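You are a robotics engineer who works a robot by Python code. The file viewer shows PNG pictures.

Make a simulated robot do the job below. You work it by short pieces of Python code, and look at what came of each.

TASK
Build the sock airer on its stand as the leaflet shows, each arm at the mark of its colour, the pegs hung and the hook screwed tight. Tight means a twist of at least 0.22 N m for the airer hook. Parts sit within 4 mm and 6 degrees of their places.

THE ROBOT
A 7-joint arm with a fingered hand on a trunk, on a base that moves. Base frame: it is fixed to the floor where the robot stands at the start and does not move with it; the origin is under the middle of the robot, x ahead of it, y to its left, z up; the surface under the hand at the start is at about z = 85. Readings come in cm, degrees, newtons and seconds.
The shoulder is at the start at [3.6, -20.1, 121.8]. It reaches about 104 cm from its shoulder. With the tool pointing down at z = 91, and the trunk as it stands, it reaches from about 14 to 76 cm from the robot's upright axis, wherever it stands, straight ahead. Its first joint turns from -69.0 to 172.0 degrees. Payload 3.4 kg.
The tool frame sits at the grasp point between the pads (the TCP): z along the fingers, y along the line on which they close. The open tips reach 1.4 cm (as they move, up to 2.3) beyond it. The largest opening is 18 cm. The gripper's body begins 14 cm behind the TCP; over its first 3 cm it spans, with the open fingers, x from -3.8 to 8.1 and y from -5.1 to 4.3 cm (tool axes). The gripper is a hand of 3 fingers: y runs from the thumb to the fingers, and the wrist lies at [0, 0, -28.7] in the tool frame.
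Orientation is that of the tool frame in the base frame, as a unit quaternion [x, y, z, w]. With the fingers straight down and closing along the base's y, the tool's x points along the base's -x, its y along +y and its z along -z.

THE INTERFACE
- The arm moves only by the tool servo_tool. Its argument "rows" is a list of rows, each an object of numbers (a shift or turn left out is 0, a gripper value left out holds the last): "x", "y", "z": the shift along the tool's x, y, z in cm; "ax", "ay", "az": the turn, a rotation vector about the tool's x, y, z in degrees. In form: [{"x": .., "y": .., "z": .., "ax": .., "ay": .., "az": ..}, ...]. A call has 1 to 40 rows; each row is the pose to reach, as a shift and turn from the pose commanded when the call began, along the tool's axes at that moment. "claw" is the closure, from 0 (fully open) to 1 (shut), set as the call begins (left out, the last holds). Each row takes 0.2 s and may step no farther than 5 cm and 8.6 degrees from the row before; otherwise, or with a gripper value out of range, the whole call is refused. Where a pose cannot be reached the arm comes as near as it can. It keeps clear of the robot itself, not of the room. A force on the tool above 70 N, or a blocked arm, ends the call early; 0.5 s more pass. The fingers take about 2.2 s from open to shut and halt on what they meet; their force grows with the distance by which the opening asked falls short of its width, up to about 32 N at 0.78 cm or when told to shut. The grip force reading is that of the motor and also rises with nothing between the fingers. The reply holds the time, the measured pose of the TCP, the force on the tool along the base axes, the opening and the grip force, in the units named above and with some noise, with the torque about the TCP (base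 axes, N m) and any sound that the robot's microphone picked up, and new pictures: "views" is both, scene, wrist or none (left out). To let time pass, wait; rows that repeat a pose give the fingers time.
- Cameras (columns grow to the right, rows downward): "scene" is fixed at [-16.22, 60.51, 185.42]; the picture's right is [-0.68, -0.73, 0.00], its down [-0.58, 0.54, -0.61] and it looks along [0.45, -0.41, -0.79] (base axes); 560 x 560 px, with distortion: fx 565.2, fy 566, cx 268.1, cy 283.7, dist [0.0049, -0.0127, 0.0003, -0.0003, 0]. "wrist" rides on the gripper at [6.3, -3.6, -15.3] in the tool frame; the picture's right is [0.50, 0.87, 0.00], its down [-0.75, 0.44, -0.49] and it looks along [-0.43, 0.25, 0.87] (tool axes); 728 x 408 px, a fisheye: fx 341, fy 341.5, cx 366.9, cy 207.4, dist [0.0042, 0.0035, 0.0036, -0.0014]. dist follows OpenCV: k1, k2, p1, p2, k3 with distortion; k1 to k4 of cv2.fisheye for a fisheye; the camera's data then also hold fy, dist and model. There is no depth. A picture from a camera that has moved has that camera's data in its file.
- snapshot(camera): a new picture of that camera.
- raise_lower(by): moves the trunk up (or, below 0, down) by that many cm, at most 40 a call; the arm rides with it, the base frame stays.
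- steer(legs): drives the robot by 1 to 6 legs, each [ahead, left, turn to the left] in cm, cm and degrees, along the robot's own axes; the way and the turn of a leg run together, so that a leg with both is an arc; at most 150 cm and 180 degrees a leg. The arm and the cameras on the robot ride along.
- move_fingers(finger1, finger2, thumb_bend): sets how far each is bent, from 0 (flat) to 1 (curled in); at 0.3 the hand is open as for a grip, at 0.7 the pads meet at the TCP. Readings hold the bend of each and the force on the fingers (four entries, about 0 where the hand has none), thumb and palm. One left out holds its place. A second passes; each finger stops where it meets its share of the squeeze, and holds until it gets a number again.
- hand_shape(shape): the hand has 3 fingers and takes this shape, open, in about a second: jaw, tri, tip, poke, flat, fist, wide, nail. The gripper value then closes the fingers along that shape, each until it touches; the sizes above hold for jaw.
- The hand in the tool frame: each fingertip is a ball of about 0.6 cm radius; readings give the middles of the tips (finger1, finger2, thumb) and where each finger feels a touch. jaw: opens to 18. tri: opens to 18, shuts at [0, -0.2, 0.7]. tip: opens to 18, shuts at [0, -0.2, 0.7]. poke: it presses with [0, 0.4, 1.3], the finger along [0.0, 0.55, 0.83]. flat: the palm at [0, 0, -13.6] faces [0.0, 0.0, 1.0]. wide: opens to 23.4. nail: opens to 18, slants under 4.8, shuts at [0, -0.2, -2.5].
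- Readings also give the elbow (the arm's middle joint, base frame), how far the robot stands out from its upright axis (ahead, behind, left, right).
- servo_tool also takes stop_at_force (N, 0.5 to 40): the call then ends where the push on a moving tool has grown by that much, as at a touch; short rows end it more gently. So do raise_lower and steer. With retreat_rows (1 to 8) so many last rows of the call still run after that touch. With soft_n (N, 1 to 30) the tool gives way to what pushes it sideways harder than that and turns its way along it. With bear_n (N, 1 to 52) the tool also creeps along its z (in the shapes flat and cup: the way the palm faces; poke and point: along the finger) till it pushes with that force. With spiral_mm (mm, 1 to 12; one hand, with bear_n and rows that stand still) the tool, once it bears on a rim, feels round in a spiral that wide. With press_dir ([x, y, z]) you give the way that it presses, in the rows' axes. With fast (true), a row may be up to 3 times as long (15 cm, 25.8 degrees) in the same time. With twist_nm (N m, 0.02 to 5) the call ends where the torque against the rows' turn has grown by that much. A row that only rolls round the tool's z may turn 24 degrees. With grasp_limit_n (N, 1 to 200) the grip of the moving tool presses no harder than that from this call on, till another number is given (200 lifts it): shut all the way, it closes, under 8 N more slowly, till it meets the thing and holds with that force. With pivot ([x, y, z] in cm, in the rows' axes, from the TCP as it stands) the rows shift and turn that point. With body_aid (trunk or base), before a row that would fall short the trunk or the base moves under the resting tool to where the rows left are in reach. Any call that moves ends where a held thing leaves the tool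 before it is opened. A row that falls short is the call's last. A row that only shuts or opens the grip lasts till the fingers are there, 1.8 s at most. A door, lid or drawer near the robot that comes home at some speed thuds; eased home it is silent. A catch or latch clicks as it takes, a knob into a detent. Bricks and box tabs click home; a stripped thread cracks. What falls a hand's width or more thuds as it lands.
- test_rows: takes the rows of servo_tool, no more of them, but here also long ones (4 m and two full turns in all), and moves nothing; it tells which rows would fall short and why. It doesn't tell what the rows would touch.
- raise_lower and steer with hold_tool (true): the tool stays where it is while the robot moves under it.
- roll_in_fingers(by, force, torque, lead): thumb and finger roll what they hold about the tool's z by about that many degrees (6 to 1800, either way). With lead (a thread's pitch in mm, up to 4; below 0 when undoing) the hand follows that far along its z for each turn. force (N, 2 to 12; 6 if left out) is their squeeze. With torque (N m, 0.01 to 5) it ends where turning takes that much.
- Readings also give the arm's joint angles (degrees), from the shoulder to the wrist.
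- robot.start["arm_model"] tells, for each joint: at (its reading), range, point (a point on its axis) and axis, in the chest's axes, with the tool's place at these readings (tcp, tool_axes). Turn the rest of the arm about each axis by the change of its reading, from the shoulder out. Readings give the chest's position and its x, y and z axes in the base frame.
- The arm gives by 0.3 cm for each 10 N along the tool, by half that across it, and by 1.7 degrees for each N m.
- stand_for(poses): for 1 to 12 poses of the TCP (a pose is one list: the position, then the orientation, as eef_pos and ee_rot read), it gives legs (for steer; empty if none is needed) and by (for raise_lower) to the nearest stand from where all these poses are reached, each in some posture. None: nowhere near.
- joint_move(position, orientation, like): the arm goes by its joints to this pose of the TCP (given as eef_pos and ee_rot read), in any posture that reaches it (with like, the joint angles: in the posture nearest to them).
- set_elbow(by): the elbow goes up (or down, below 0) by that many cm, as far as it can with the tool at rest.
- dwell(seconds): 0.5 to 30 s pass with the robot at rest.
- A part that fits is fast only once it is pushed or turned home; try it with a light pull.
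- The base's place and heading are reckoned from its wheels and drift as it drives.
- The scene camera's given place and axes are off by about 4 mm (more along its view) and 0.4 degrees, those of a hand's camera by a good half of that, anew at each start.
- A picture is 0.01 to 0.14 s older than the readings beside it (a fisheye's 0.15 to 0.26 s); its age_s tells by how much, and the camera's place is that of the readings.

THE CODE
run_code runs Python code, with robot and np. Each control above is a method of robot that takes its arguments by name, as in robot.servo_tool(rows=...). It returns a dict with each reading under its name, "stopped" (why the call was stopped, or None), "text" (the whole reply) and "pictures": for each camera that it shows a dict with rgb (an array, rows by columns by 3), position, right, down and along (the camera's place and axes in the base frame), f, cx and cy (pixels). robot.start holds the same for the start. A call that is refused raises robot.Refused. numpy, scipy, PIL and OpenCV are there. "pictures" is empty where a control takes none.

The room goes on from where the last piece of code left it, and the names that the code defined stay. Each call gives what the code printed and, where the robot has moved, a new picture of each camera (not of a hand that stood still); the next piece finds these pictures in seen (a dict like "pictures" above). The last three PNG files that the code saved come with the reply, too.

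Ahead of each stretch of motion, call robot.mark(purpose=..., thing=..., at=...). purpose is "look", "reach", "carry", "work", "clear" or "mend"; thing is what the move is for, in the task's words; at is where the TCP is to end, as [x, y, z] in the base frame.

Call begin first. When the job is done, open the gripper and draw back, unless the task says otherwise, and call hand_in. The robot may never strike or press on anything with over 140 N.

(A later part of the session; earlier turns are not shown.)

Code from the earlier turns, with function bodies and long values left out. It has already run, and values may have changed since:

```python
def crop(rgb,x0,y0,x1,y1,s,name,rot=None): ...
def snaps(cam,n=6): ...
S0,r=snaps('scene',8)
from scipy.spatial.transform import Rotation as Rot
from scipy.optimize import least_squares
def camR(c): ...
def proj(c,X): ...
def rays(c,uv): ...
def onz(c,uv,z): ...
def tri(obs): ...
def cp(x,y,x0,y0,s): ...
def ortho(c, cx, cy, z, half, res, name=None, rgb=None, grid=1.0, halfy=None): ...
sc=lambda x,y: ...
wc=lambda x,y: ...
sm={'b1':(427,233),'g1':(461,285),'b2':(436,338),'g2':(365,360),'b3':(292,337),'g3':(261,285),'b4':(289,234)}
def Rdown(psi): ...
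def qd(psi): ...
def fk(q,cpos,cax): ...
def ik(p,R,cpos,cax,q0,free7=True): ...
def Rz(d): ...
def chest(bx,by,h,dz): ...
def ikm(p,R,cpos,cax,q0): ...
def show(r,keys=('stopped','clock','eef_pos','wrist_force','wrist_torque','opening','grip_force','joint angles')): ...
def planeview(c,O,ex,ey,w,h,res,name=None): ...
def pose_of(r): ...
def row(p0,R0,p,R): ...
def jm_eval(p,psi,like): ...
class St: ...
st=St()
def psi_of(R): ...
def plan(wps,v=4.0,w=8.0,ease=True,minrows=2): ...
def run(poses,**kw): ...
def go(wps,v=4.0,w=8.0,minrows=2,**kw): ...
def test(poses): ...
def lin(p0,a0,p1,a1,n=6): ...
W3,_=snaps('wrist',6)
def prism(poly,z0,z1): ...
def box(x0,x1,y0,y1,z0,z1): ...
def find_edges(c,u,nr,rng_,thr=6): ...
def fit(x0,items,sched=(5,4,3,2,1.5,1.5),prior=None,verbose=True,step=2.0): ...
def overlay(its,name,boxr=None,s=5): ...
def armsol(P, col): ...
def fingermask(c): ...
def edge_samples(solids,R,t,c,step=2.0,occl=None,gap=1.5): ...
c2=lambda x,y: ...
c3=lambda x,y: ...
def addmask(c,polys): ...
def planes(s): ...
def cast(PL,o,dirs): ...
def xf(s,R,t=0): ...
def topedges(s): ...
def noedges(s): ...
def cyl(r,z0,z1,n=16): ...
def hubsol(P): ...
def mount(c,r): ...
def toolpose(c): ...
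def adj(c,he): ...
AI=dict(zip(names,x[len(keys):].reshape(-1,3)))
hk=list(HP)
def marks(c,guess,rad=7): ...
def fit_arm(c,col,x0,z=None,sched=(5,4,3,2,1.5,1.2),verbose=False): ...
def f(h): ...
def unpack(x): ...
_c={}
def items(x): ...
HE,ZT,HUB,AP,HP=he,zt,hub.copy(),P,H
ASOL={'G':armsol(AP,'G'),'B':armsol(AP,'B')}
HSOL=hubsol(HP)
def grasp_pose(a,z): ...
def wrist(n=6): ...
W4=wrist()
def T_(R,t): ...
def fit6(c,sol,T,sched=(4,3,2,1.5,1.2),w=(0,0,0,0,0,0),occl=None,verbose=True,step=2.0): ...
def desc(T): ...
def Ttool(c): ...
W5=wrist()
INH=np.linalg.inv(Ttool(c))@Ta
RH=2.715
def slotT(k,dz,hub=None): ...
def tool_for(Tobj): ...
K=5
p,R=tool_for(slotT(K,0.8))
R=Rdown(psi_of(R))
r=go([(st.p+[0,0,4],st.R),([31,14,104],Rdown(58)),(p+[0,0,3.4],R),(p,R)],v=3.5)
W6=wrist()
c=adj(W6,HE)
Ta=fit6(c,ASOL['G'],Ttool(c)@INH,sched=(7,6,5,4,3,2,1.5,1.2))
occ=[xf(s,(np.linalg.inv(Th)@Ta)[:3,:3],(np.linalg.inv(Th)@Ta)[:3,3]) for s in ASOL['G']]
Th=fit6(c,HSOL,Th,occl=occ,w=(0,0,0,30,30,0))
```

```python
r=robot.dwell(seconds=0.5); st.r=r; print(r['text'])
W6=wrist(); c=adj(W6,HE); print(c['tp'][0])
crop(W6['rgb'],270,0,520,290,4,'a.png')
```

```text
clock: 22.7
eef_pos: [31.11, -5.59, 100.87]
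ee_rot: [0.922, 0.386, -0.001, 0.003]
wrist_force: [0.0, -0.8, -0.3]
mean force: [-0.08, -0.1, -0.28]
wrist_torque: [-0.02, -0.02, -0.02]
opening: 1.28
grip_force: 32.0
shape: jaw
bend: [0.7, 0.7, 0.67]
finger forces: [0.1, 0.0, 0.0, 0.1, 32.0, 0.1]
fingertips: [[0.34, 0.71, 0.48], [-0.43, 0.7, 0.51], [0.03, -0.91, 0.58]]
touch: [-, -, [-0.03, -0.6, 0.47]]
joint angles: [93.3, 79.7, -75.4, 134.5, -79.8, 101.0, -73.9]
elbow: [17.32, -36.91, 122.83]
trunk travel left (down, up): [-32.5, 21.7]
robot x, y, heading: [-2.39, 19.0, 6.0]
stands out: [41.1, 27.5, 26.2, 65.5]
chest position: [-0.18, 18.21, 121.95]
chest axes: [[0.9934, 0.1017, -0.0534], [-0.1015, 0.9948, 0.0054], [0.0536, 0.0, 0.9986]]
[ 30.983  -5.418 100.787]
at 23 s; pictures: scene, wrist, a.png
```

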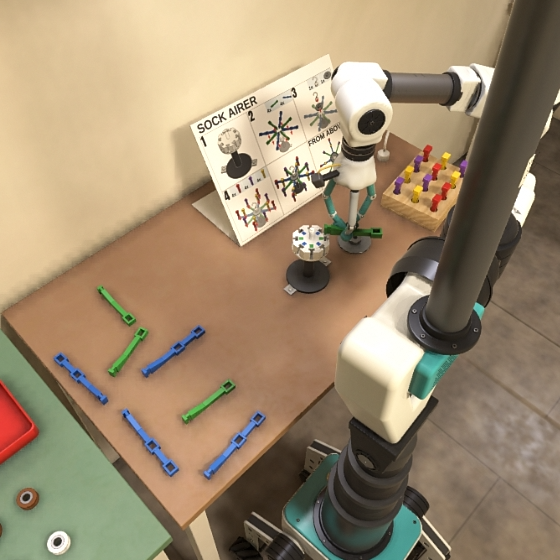

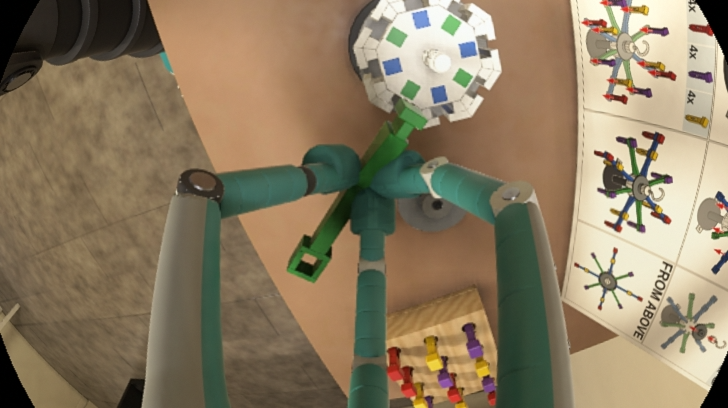

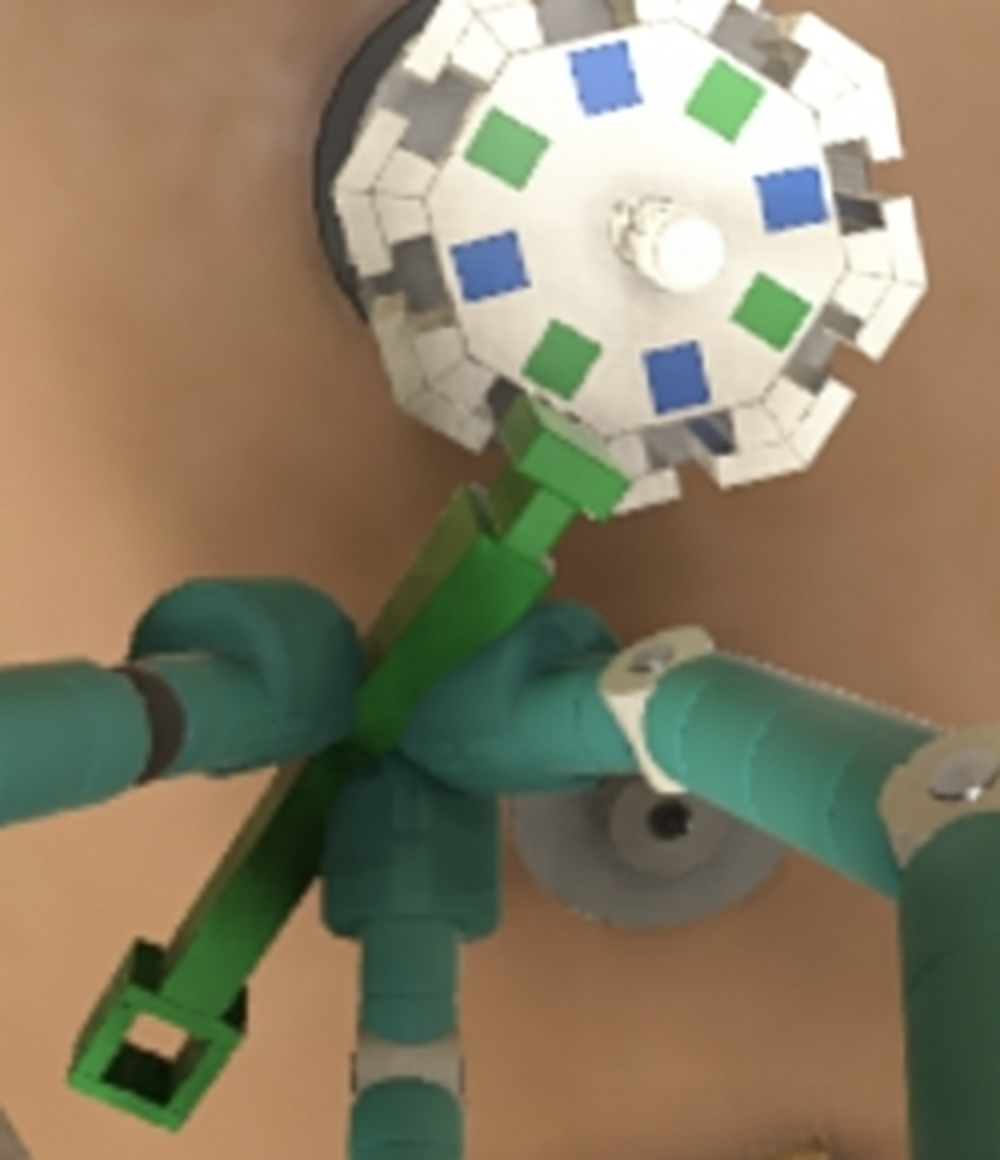

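```python
def pnp(c,X,U,T):
    R0,t0=T[:3,:3],T[:3,3]
    mk=lambda x:(R0@Rot.from_rotvec(np.radians(x[3:])).as_matrix(),t0+R0@x[:3])
    s=least_squares(lambda x:(proj(c,np.array(X)@mk(x)[0].T+mk(x)[1])-np.array(U)).ravel(),np.zeros(6)); print('pnp rms',np.std(s.fun)); return T_(*mk(s.x))
P=AP; k4=lambda x,y:cp(x,y,270,0,4)
X=[(0,P['b'],P['H']),(0,-P['b'],P['H']),(-P['a'],-P['b'],P['H']),(-P['a'],P['b'],P['H']),(-P['eg']-P['Lo'],P['Wo'],P['he']),(-P['eg']-P['Lo'],-P['Wo'],P['he']),(-P['c'],P['hw'],0),(-P['c'],P['hw'],P['H'])]
U=[k4(540,428),k4(629,482),k4(607,519),k4(519,468),k4(70,1078),k4(175,1130),k4(464,486),k4(478,531)]
Ta=pnp(c,X,U,Ttool(c)@INH); print(desc(Ta))
Ta=fit6(c,ASOL['G'],Ta,sched=(2,1.5,1.2)); print(desc(Ta)); print('in hand',desc(np.linalg.inv(Ttool(c))@Ta))
def rel(sol,A,B):
    M=np.linalg.inv(B)@A; return [xf(s,M[:3,:3],M[:3,3]) for s in sol]
Th=T_(Rz(HUB[3]),HUB[:3]); occ=rel(ASOL['G'],Ta,Th)
Th=fit6(c,HSOL,Th,occl=occ,w=(0,0,0,30,30,0)); print(desc(Th))
overlay([(ASOL['G'],Ta[:3,:3],Ta[:3,3],c),(HSOL,Th[:3,:3],Th[:3,3],c,occ)],'a.png',(270,0,520,290),4)
```

```text
pnp rms 0.6905842940610527
pos [34.122 -2.511 99.212] yaw 43.37 pitch 0.78 roll 1.65
n 335 med|e| 0.19 inl 0.88
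pos [34.145 -2.414 99.48 ] yaw 43.49 pitch 0.51 roll 1.89
in hand pos [4.363 0.153 1.293] yaw 2.07 pitch -0.31 roll -178.06
n 462 med|e| 0.24 inl 0.83
pos [35.861 -0.569 97.992] yaw 0.93 pitch -0.00 roll 0.00
at 23 s; pictures: a.png
```

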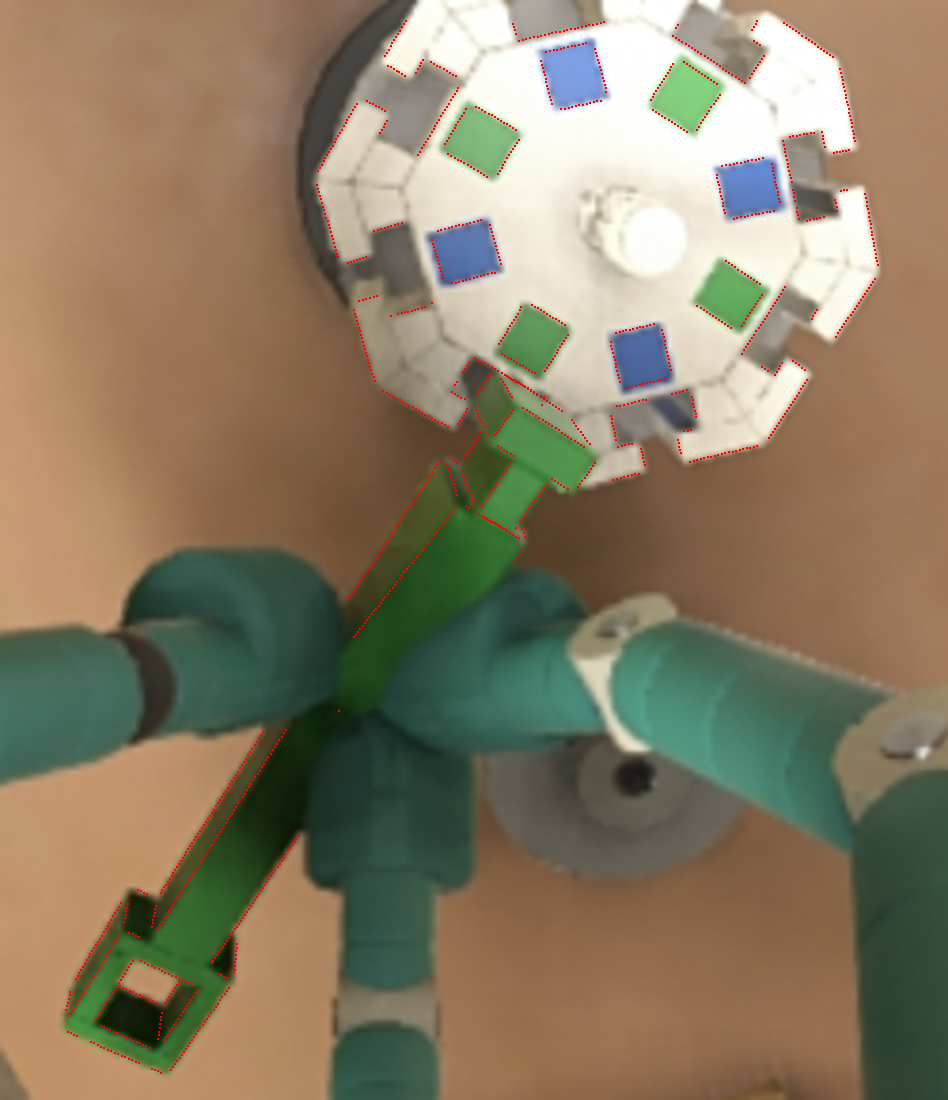

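```python
def soft_centroid(c,u,col,rad=3):
    rgb=c['rgb'].astype(float); x,y=int(round(u[0])),int(round(u[1])); w=rgb[y-rad:y+rad+1,x-rad:x+rad+1]
    s=np.clip((w[...,2]-w[...,0] if col=='B' else w[...,1]-w[...,0])+8,0,None); Y,X=np.mgrid[y-rad:y+rad+1,x-rad:x+rad+1]
    s*=np.hypot(X-u[0],Y-u[1])<rad+.3
    return np.array([(s*X).sum(),(s*Y).sum()])/s.sum()
for zt in (84.8,85.2):
    tabs=onz(S0,[sc(501,514),sc(152,793)],zt+.35); ax=tabs.mean(0)
    U=np.array([soft_centroid(S0,sc(*v),k[0].upper()) for k,v in sm.items()])
    angs=np.radians([270,225,180,135,90,45,0])
    f=lambda x:(proj(S0,np.c_[x[0]+x[3]*np.cos(angs+x[4]),x[1]+x[3]*np.sin(angs+x[4]),np.full(7,x[2])])-U).ravel()
    s=least_squares(lambda x:np.r_[f(x),10*(x[:2]-ax[:2])],[36,0,97.5,2.1,0.02]); print(zt,tabs.ravel(),s.x,np.degrees(s.x[4]),np.std(s.fun))
    S0['mask']=None
    for k in ('G4','B1','B2','G2','G1','B3','B4'):
        a=AI[k]; sol=ASOL[k[0]]
        x=fit([a[0]+.3,a[1]+.1,a[2],1.0],lambda x:[([xf(s_,np.diag([x[3],1,1])) for s_ in sol],Rz(x[2]),np.r_[x[:2],zt],S0)],sched=(2.5,2,1.5,1.2,1),verbose=False,step=1.0); print('  ',k,x,x[:3]-a)
```

```text
84.8 [36.134 -5.817 85.15  35.838  5.692 85.15 ] [35.997 -0.053 97.426  2.088  0.03 ] 1.6909029592994775 0.06370724083136049
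   G4 [26.749 42.07  92.985  1.006] [-0.343  0.252  3.846]
   B1 [40.067 41.887 93.018  1.005] [-0.132  0.4    0.716]
   B2 [16.43  45.689 97.49   1.005] [0.231 0.21  0.023]
   G2 [ 44.539  46.212 112.667   0.965] [-0.075  0.056  0.836]
   G1 [63.972 36.807  1.769  1.005] [0.033 0.697 1.219]
   B3 [ 40.362  50.704 185.784   1.005] [-0.158  0.373  0.667]
   B4 [35.855 49.269  0.293  0.98 ] [-0.045  0.369  0.293]
85.2 [35.925 -5.553 85.55  35.631  5.911 85.55 ] [35.789  0.189 97.777  2.079  0.03 ] 1.6911436825037731 0.06368281579102839
   G4 [27.638 42.059 87.329  0.993] [ 0.546  0.241 -1.81 ]
   B1 [40.881 41.654 90.806  1.005] [ 0.682  0.166 -1.496]
   B2 [16.297 45.747 97.513  1.001] [0.098 0.268 0.046]
   G2 [ 45.362  46.361 109.383   0.976] [ 0.747  0.206 -2.448]
   G1 [64.534 36.863  1.39   1.014] [0.594 0.752 0.84 ]
   B3 [ 41.207  50.903 185.596   0.98 ] [0.688 0.573 0.479]
   B4 [36.281 49.302  0.215  1.019] [0.381 0.402 0.215]
at 23 s; pictures: none, as the robot has not moved
```

```python
HP={k:v*2.083/2.035 for k,v in HP.items()}; HSOL=hubsol(HP)
Th=fit6(c,HSOL,T_(Rz(1),[35.93,-.62,97.57]),occl=occ,w=(0,0,0,30,30,0)); print(desc(Th))
hk2=[k for k in hk if k!='rm']
def items(x):
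    H=dict(HP); H.update(zip(hk2,x[6:])); kh=tuple(H.values())
    if kh not in _c: _c[kh]=hubsol(H)
    return [(_c[kh],Rot.from_euler('ZYX',x[3:6],degrees=True).as_matrix(),x[:3],c,rel(ASOL['G'],Ta,Th))]
x=fit(np.r_[Th[:3,3],1,0,0,[HP[k] for k in hk2]],items,sched=(2,1.5,1.2,1.2),step=1.0,prior=lambda x:x[4:6]*3); print(x)
HP.update(zip(hk2,x[6:])); HSOL=hubsol(HP); print(HP)
overlay(items(x),'a.png',(335,0,515,140),7)
crop(W4['rgb'],540,0,620,60,12,'b.png'); crop(W6['rgb'],370,80,440,150,14,'c.png')
```

```text
n 458 med|e| 0.24 inl 0.83
pos [35.929 -0.618 97.566] yaw 0.93 pitch -0.00 roll 0.00
n 953 med|e| 0.10 inl 0.98
[35.885 -0.59  97.855  1.01  -0.017  0.434  2.67   3.323  3.777  0.638  0.29   0.442  0.394]
{'r0': np.float64(2.6702167767920533), 'r1': np.float64(3.323043299814195), 'ap': np.float64(3.776694926534372), 's': np.float64(0.6379282004186627), 'n': np.float64(0.28997506832055076), 'rm': np.float64(2.083391949439557), 'ml': np.float64(0.4421099191372328), 'mw': np.float64(0.3942692638243029)}
at 23 s; pictures: a.png, b.png, c.png
```

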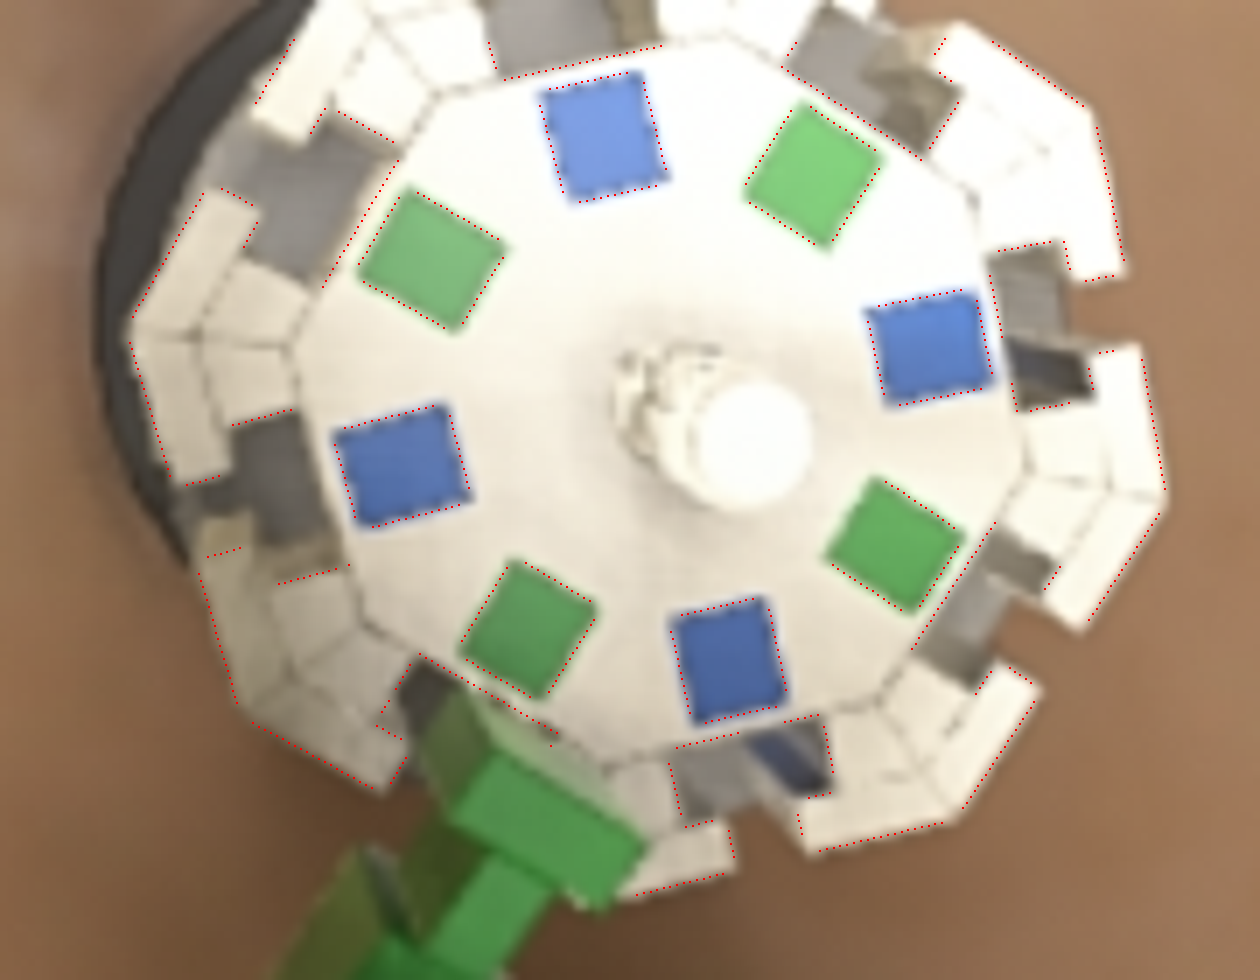

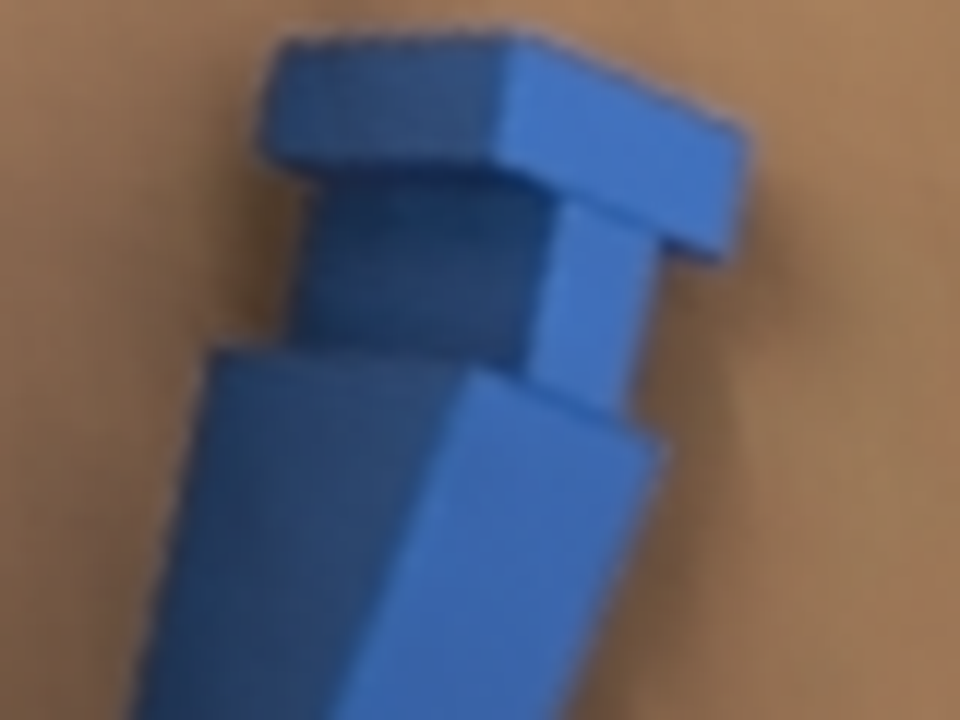

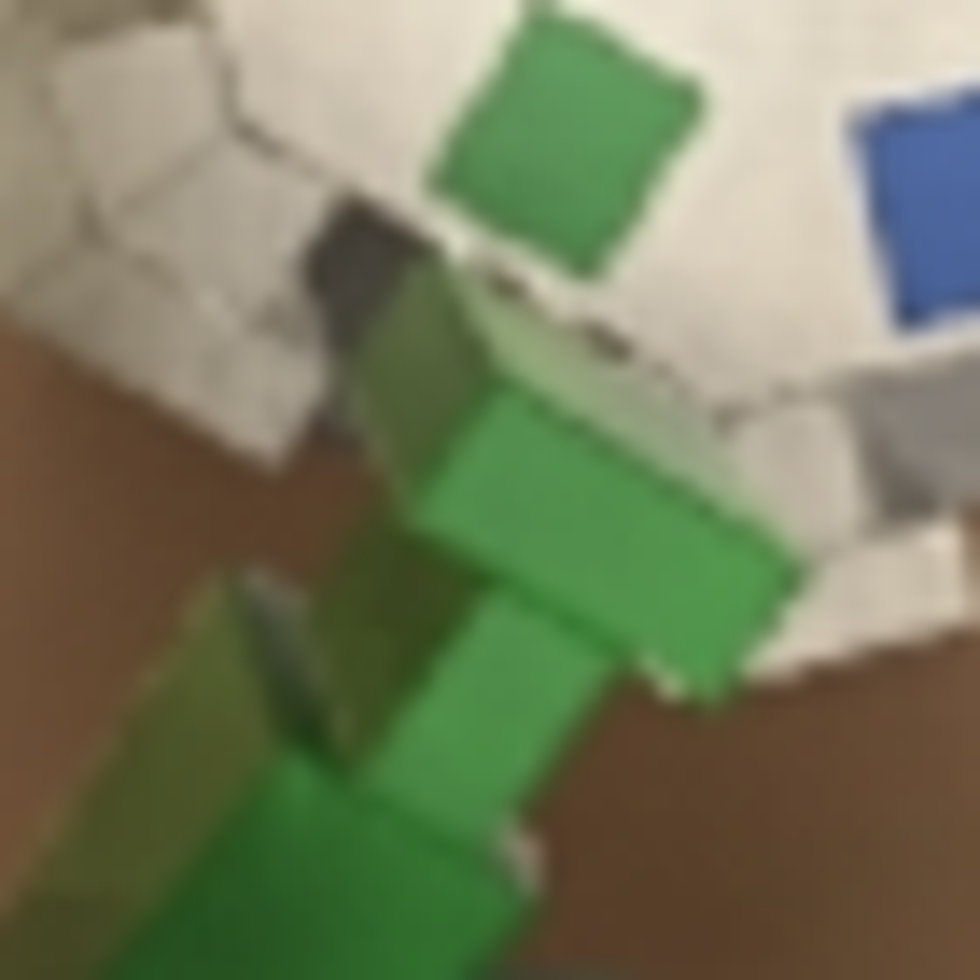

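```python
HUB=np.r_[x[:3],x[3]]; Th=T_(Rot.from_euler('ZYX',x[3:6],degrees=True).as_matrix(),x[:3])
def armsol(P,col):
    S=[box(-P['a'],0,-P['b'],P['b'],P['hb'],P['H']),box(-P['c'],-P['a'],-P['n'],P['n'],P['nb'],P['Hn']),
       box(-P['d'],-P['c'],-P['hw'],P['hw'],0,np.array([P['h'],P['Hw'],P['Hw'],P['h']]))]
    u=P['d']
    for e in ([P['eg']] if col=='G' else [P['e1'],P['e2']]):
        S.append(box(-e+P['Lo'],-u,-P['hw'],P['hw'],0,P['h'])); u=e+P['Lo']
        S+=[box(-e-P['Lo'],-e+P['Lo'],P['Wi'],P['Wo'],0,P['he']),box(-e-P['Lo'],-e+P['Lo'],-P['Wo'],-P['Wi'],0,P['he']),
            box(-e-P['Lo'],-e-P['Li'],-P['Wi'],P['Wi'],0,P['he']),box(-e+P['Li'],-e+P['Lo'],-P['Wi'],P['Wi'],0,P['he'])]
    return S
AP.update(hb=0.2,nb=0.05,Hn=2.04,Hw=2.08); keys=list(AP)
for c_ in (W4,): addmask(c_,[[(135,408),(145,170),(175,158),(203,170),(225,408)],[(505,408),(520,170),(545,160),(575,172),(595,408)],[(448,135),(482,130),(482,180),(455,180)]])
cs=[adj(W3,HE),adj(W4,HE)]; lst=[(0,k) for k in ('G3','G4','G2','B1','B2')]+[(1,k) for k in ('G3','B1')]
def items(x):
    P=dict(zip(keys,x[:len(keys)])); kp=tuple(P.values())
    if kp not in _c: _c[kp]={'G':armsol(P,'G'),'B':armsol(P,'B')}
    y=x[len(keys):]; tl=y[:4]; dz=y[4]; y=y[5:].reshape(-1,3); out=[]
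    for (i,k),v in zip(lst,y):
        Rt=Rot.from_rotvec(np.radians([tl[2*i],tl[2*i+1],0])).as_matrix(); o=np.array([32,35,ZT+dz*i])
        out.append((_c[kp][k[0]],Rt@Rz(v[2]),o+Rt@np.array([v[0]-32,v[1]-35,0]),cs[i]))
    return out
x0=np.r_[[AP[k] for k in keys],0,0,0,0,0,np.ravel([AI[k] for i,k in lst])]
x=fit(x0,items,sched=(2,1.5,1.2,1.2),prior=lambda x:(x-x0)[:len(keys)+5]*1.0,step=1.0)
print(dict(zip(keys,x[:len(keys)].round(3).tolist()))); print(x[len(keys):][:5])
overlay(items(x)[-2:],'a.png',(370,0,620,180),6)
```

```text
n 4189 med|e| 0.13 inl 0.96
{'a': 0.542, 'b': 0.589, 'c': 1.363, 'n': 0.246, 'H': 2.091, 'd': 4.784, 'hw': 0.491, 'h': 1.136, 'eg': 10.691, 'e1': 8.694, 'e2': 14.142, 'Lo': 1.143, 'Wo': 0.942, 'Li': 0.754, 'Wi': 0.559, 'he': 1.133, 'hb': 0.213, 'nb': 0.166, 'Hn': 2.092, 'Hw': 2.086}
[ 0.254 -0.289  0.345 -0.205 -0.089]
at 23 s; pictures: a.png
```

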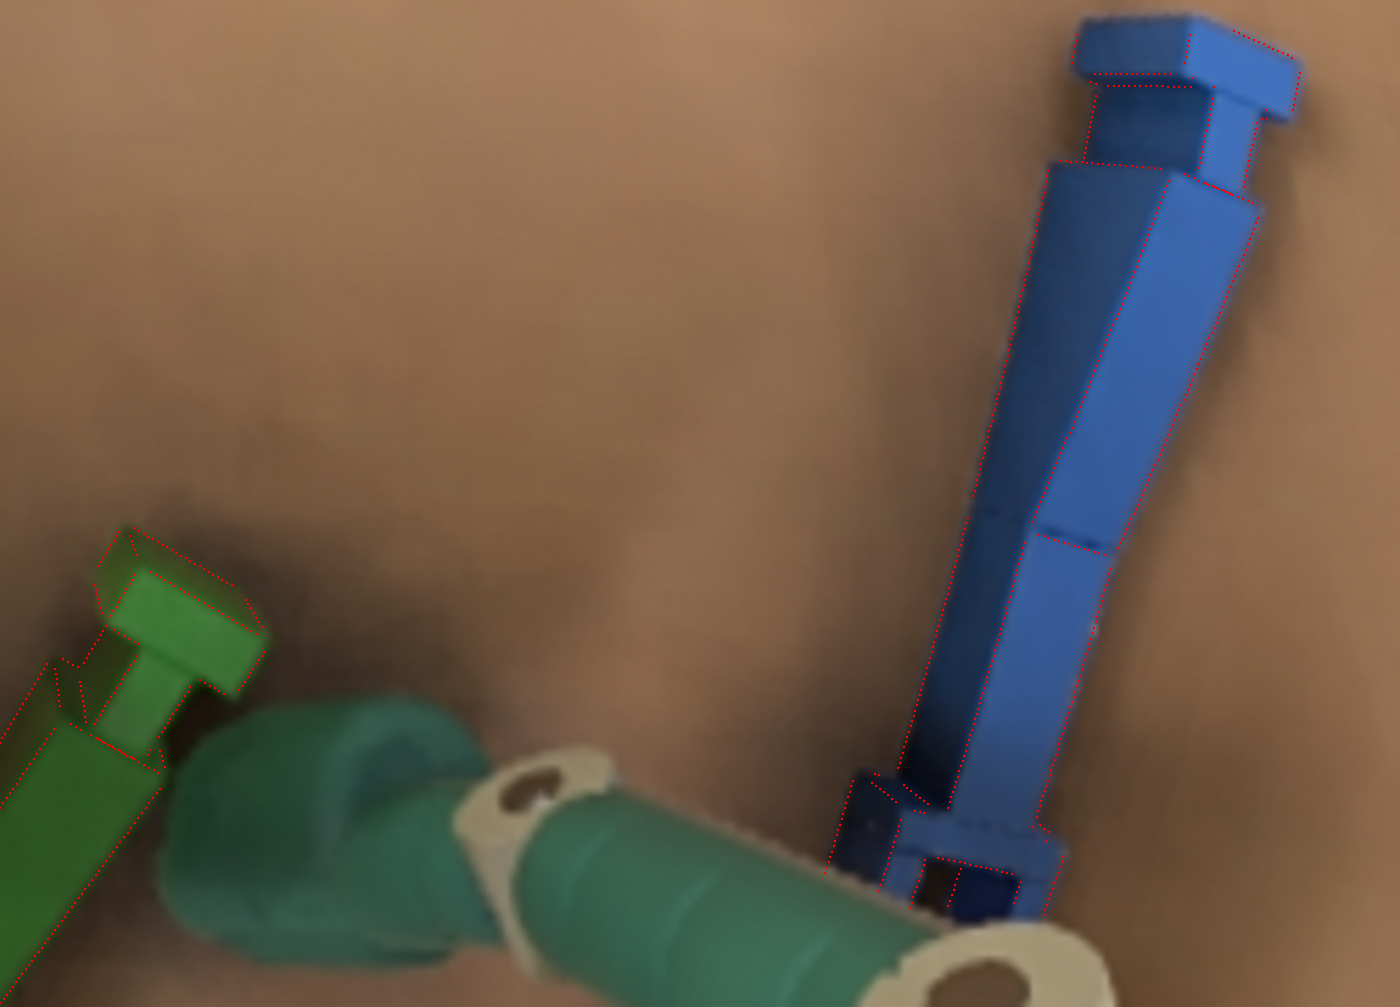

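```python
AP=dict(zip(keys,x[:len(keys)])); AP['nb']=0.2; ASOL={'G':armsol(AP,'G'),'B':armsol(AP,'B')}
RH=(HP['r0']+HP['r1'])/2-AP['a']/2; print(RH)
Ta=fit6(c,ASOL['G'],Ta,sched=(2,1.5,1.2,1.2),step=1.0); print(desc(Ta)); print('in hand',desc(np.linalg.inv(Ttool(c))@Ta))
def slot_in_hub(k,dz): return T_(Rz(45*k+180),Rz(45*k)@[RH,0,dz])
E=np.linalg.inv(Th@slot_in_hub(K,0))@Ta; print('arm in slot frame',desc(E))
overlay([(ASOL['G'],Ta[:3,:3],Ta[:3,3],c)],'a.png',s=5)
def Tcmd(): return T_(st.R,st.p)
def corrected(c,Tobj,Tgoal):
    """commanded tool pose that takes the held thing from Tobj to Tgoal (both as seen in c)"""
    Tt=Ttool(c); D=np.linalg.inv(Tt)@Tgoal@np.linalg.inv(Tobj)@Tt; T=Tcmd()@D; return T[:3,3],T[:3,:3]
p,R=corrected(c,Ta,Th@slot_in_hub(K,0.15)); print(p,st.p,desc(T_(R,p)))
```

```text
2.7258071583411487
n 657 med|e| 0.16 inl 0.90
pos [34.138 -2.446 99.327] yaw 43.47 pitch 0.81 roll 2.26
in hand pos [4.336 0.17  1.445] yaw 2.09 pitch -0.61 roll -177.70
arm in slot frame pos [ 0.185 -0.024  1.486] yaw -2.54 pitch 1.11 roll 1.95
[30.959 -5.658 99.306] [ 31.021  -5.432 100.731] pos [30.959 -5.658 99.306] yaw 48.04 pitch -1.05 roll 177.99
at 23 s; pictures: a.png
```

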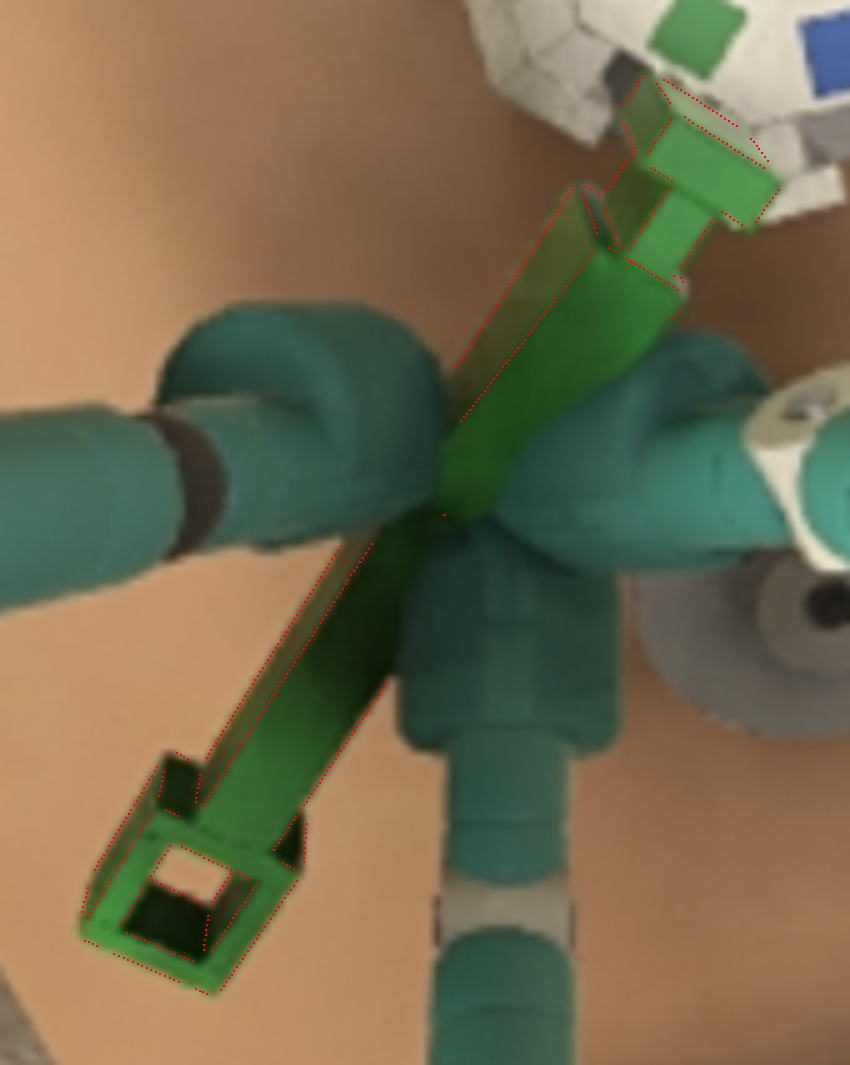

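```python
def measure(col,K,verbose=True,name='a.png',wide=True):
    global Ta,Th,INH,c,WW
    WW=wrist(); c=adj(WW,HE); sol=ASOL[col]
    Ta=fit6(c,sol,Ttool(c)@INH,sched=(4,3,2,1.5,1.2,1.2) if wide else (2,1.5,1.2,1.2),step=1.0,verbose=verbose,w=(.5,.5,.5,.3,.3,.1))
    occ=rel(sol,Ta,Th)+[s for k,(cl,Tk) in PLACED.items() for s in rel(ASOL[cl],Tk,np.eye(4))]
    Th=fit6(c,HSOL,Th,occl=occ,w=(0,0,0,3,3,0),sched=(6,4,3,2,1.5,1.2) if wide else (3,2,1.5,1.2),verbose=verbose,step=1.5)
    INH=np.linalg.inv(Ttool(c))@Ta; E=np.linalg.inv(Th@slot_in_hub(K,0))@Ta
    print('in hand',desc(INH)); print('hub',desc(Th)); print('arm in slot frame',desc(E))
    overlay([(sol,Ta[:3,:3],Ta[:3,3],c),(HSOL,Th[:3,:3],Th[:3,3],c,occ)],name,(230,0,540,330),3.3)
    return E
PLACED={}; INH=np.linalg.inv(Ttool(c))@Ta
p,R=corrected(c,Ta,Th@slot_in_hub(K,0.3))
r=run(plan([(p,R)],v=0.8,w=2)+[(p,R)]*2); show(r)
E=measure('G',K)
```

```text
{'stopped': None, 'clock': 23.7, 'eef_pos': [30.98, -5.64, 99.53], 'wrist_force': [0.1, 0.1, -0.6], 'wrist_torque': [-0.04, 0.01, 0.02], 'opening': 1.28, 'grip_force': 31.9, 'joint angles': [92.1, 80.9, -75.8, 136.8, -82.9, 99.1, -76.0]} psi 48.07 tiltz [ 2.22 -0.77]
n 660 med|e| 0.15 inl 0.89
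n 676 med|e| 0.11 inl 1.00
in hand pos [4.36  0.161 1.379] yaw 2.08 pitch -0.39 roll -177.56
hub pos [35.949 -0.712 97.857] yaw 1.20 pitch -0.07 roll 0.39
arm in slot frame pos [0.115 0.024 0.387] yaw -0.14 pitch -0.22 roll -0.06
at 24 s; pictures: scene, wrist, a.png
```

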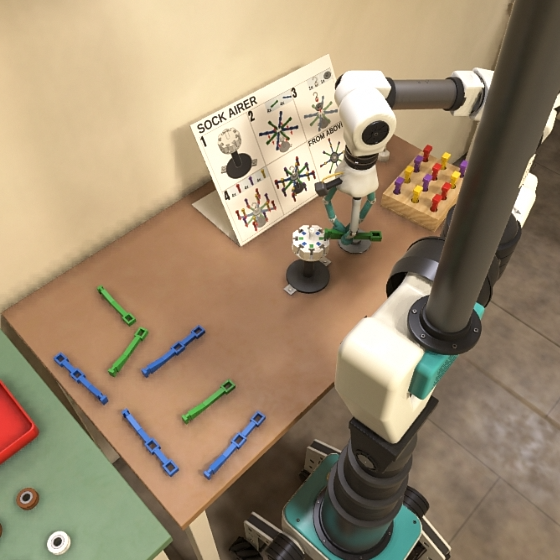

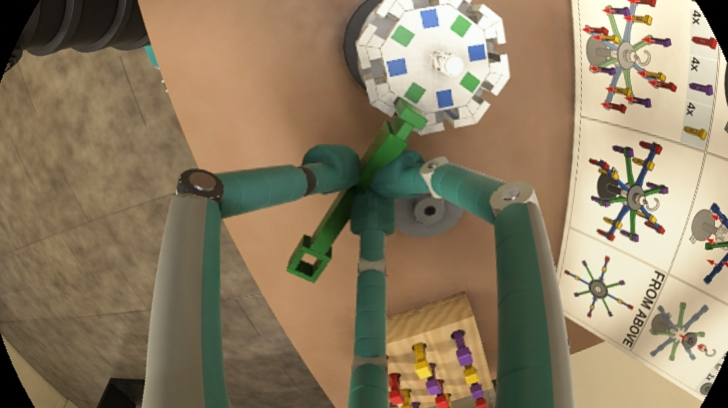

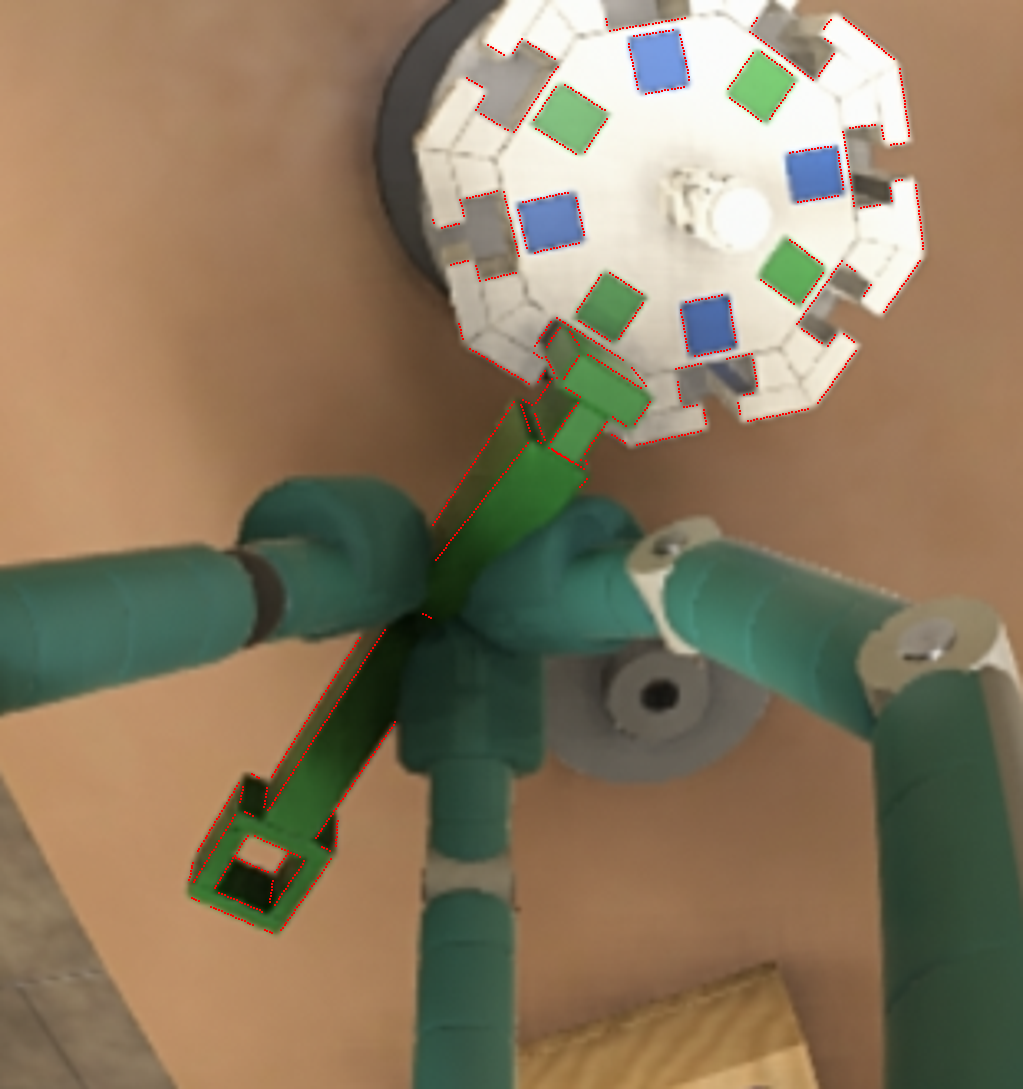

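```python
p1,R1=corrected(c,Ta,Th@slot_in_hub(K,0.25)); p2,R2=corrected(c,Ta,Th@slot_in_hub(K,-0.9))
r=run([(p1,R1)]+[(p1+(p2-p1)*t,R2) for t in (.25,.5,.75,1,1,1)],stop_at_force=4); show(r); print(r['fingertips'],r['finger forces'])
E=measure('G',K,wide=False)
```

```text
{'stopped': None, 'clock': 25.3, 'eef_pos': [31.04, -5.7, 98.3], 'wrist_force': [-0.2, -1.5, -0.4], 'wrist_torque': [0.04, -0.01, 0.0], 'opening': 1.28, 'grip_force': 32.0, 'joint angles': [90.6, 81.4, -76.6, 137.3, -84.6, 97.7, -76.1]} psi 47.97 tiltz [ 2.22 -0.77]
[[0.34, 0.71, 0.48], [-0.43, 0.7, 0.51], [0.03, -0.91, 0.58]] [0.0, 0.1, 0.0, 0.0, 31.7, 0.0]
n 654 med|e| 0.18 inl 0.83
n 684 med|e| 0.11 inl 1.00
in hand pos [4.355 0.225 1.261] yaw 2.85 pitch 0.50 roll -177.79
hub pos [35.797 -0.677 97.852] yaw 1.01 pitch -0.29 roll 0.31
arm in slot frame pos [ 0.005 -0.005 -0.758] yaw -0.79 pitch -1.06 roll -0.00
at 25 s; pictures: scene, wrist, a.png
```

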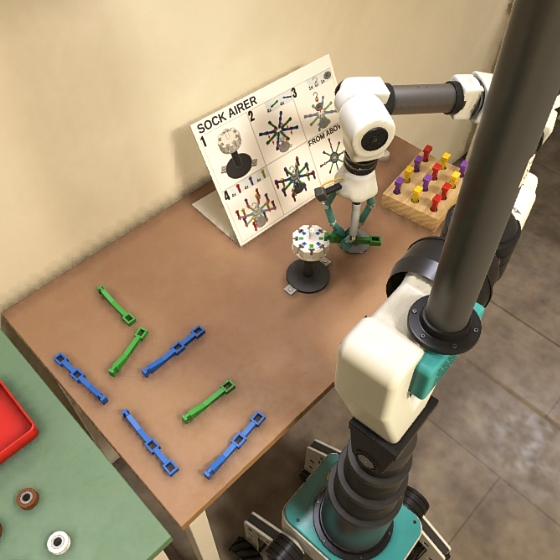

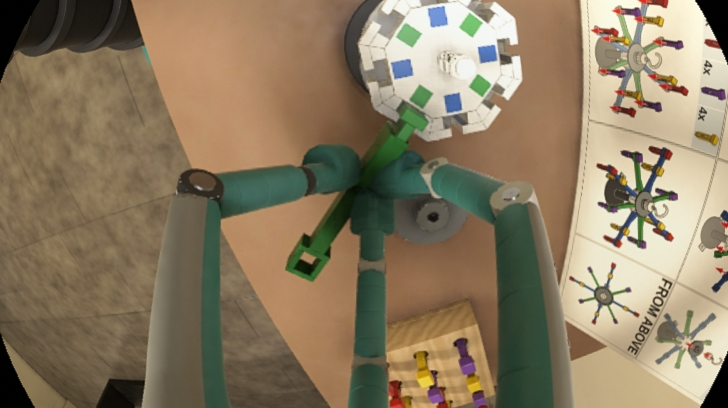

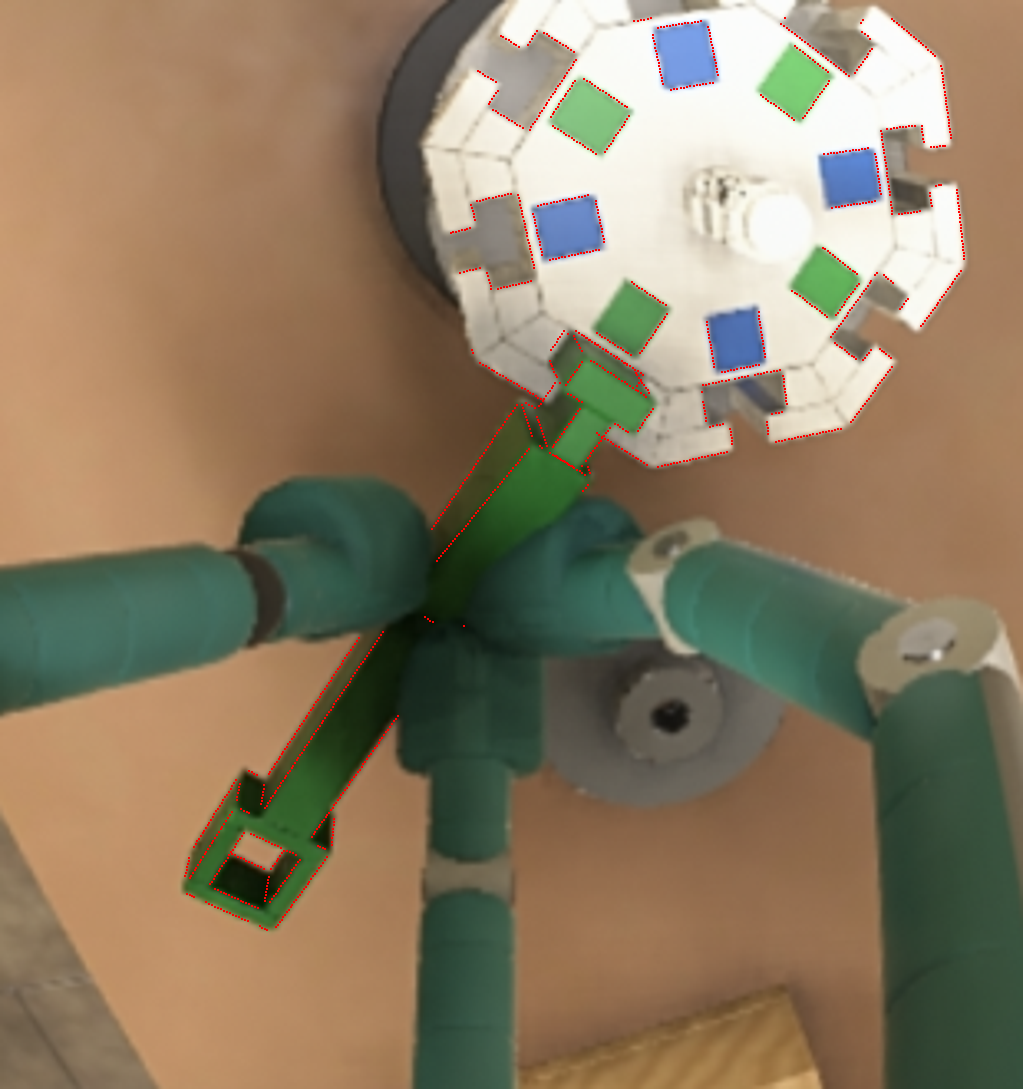

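```python
p2=st.p+[0,0,-1.55]
r=run([(st.p+(p2-st.p)*t,st.R) for t in (.25,.5,.7,.85,1,1,1)],stop_at_force=4); show(r); print(r['text'].split('\n')[-1],r['finger forces'])
E=measure('G',K,wide=False)
```

```text
{'stopped': None, 'clock': 26.9, 'eef_pos': [30.9, -5.8, 96.7], 'wrist_force': [0.9, 0.7, 2.3], 'wrist_torque': [0.03, -0.06, -0.02], 'opening': 1.27, 'grip_force': 32.5, 'joint angles': [88.8, 81.9, -77.5, 137.7, -86.8, 95.9, -76.4]} psi 48.07 tiltz [ 2.22 -0.77]
chest axes: [[0.9934, 0.1018, -0.0533], [-0.1016, 0.9948, 0.0053], [0.0536, 0.0001, 0.9986]] [0.1, 0.0, 0.0, 0.0, 31.7, 0.0]
n 601 med|e| 0.18 inl 0.88
n 763 med|e| 0.12 inl 0.99
in hand pos [4.337 0.275 1.377] yaw 3.10 pitch 0.52 roll -177.88
hub pos [35.947 -0.647 97.894] yaw 1.05 pitch -0.24 roll 0.34
arm in slot frame pos [-0.014 -0.043 -2.358] yaw -1.01 pitch -1.15 roll -0.13
at 27 s; pictures: scene, wrist, a.png
```

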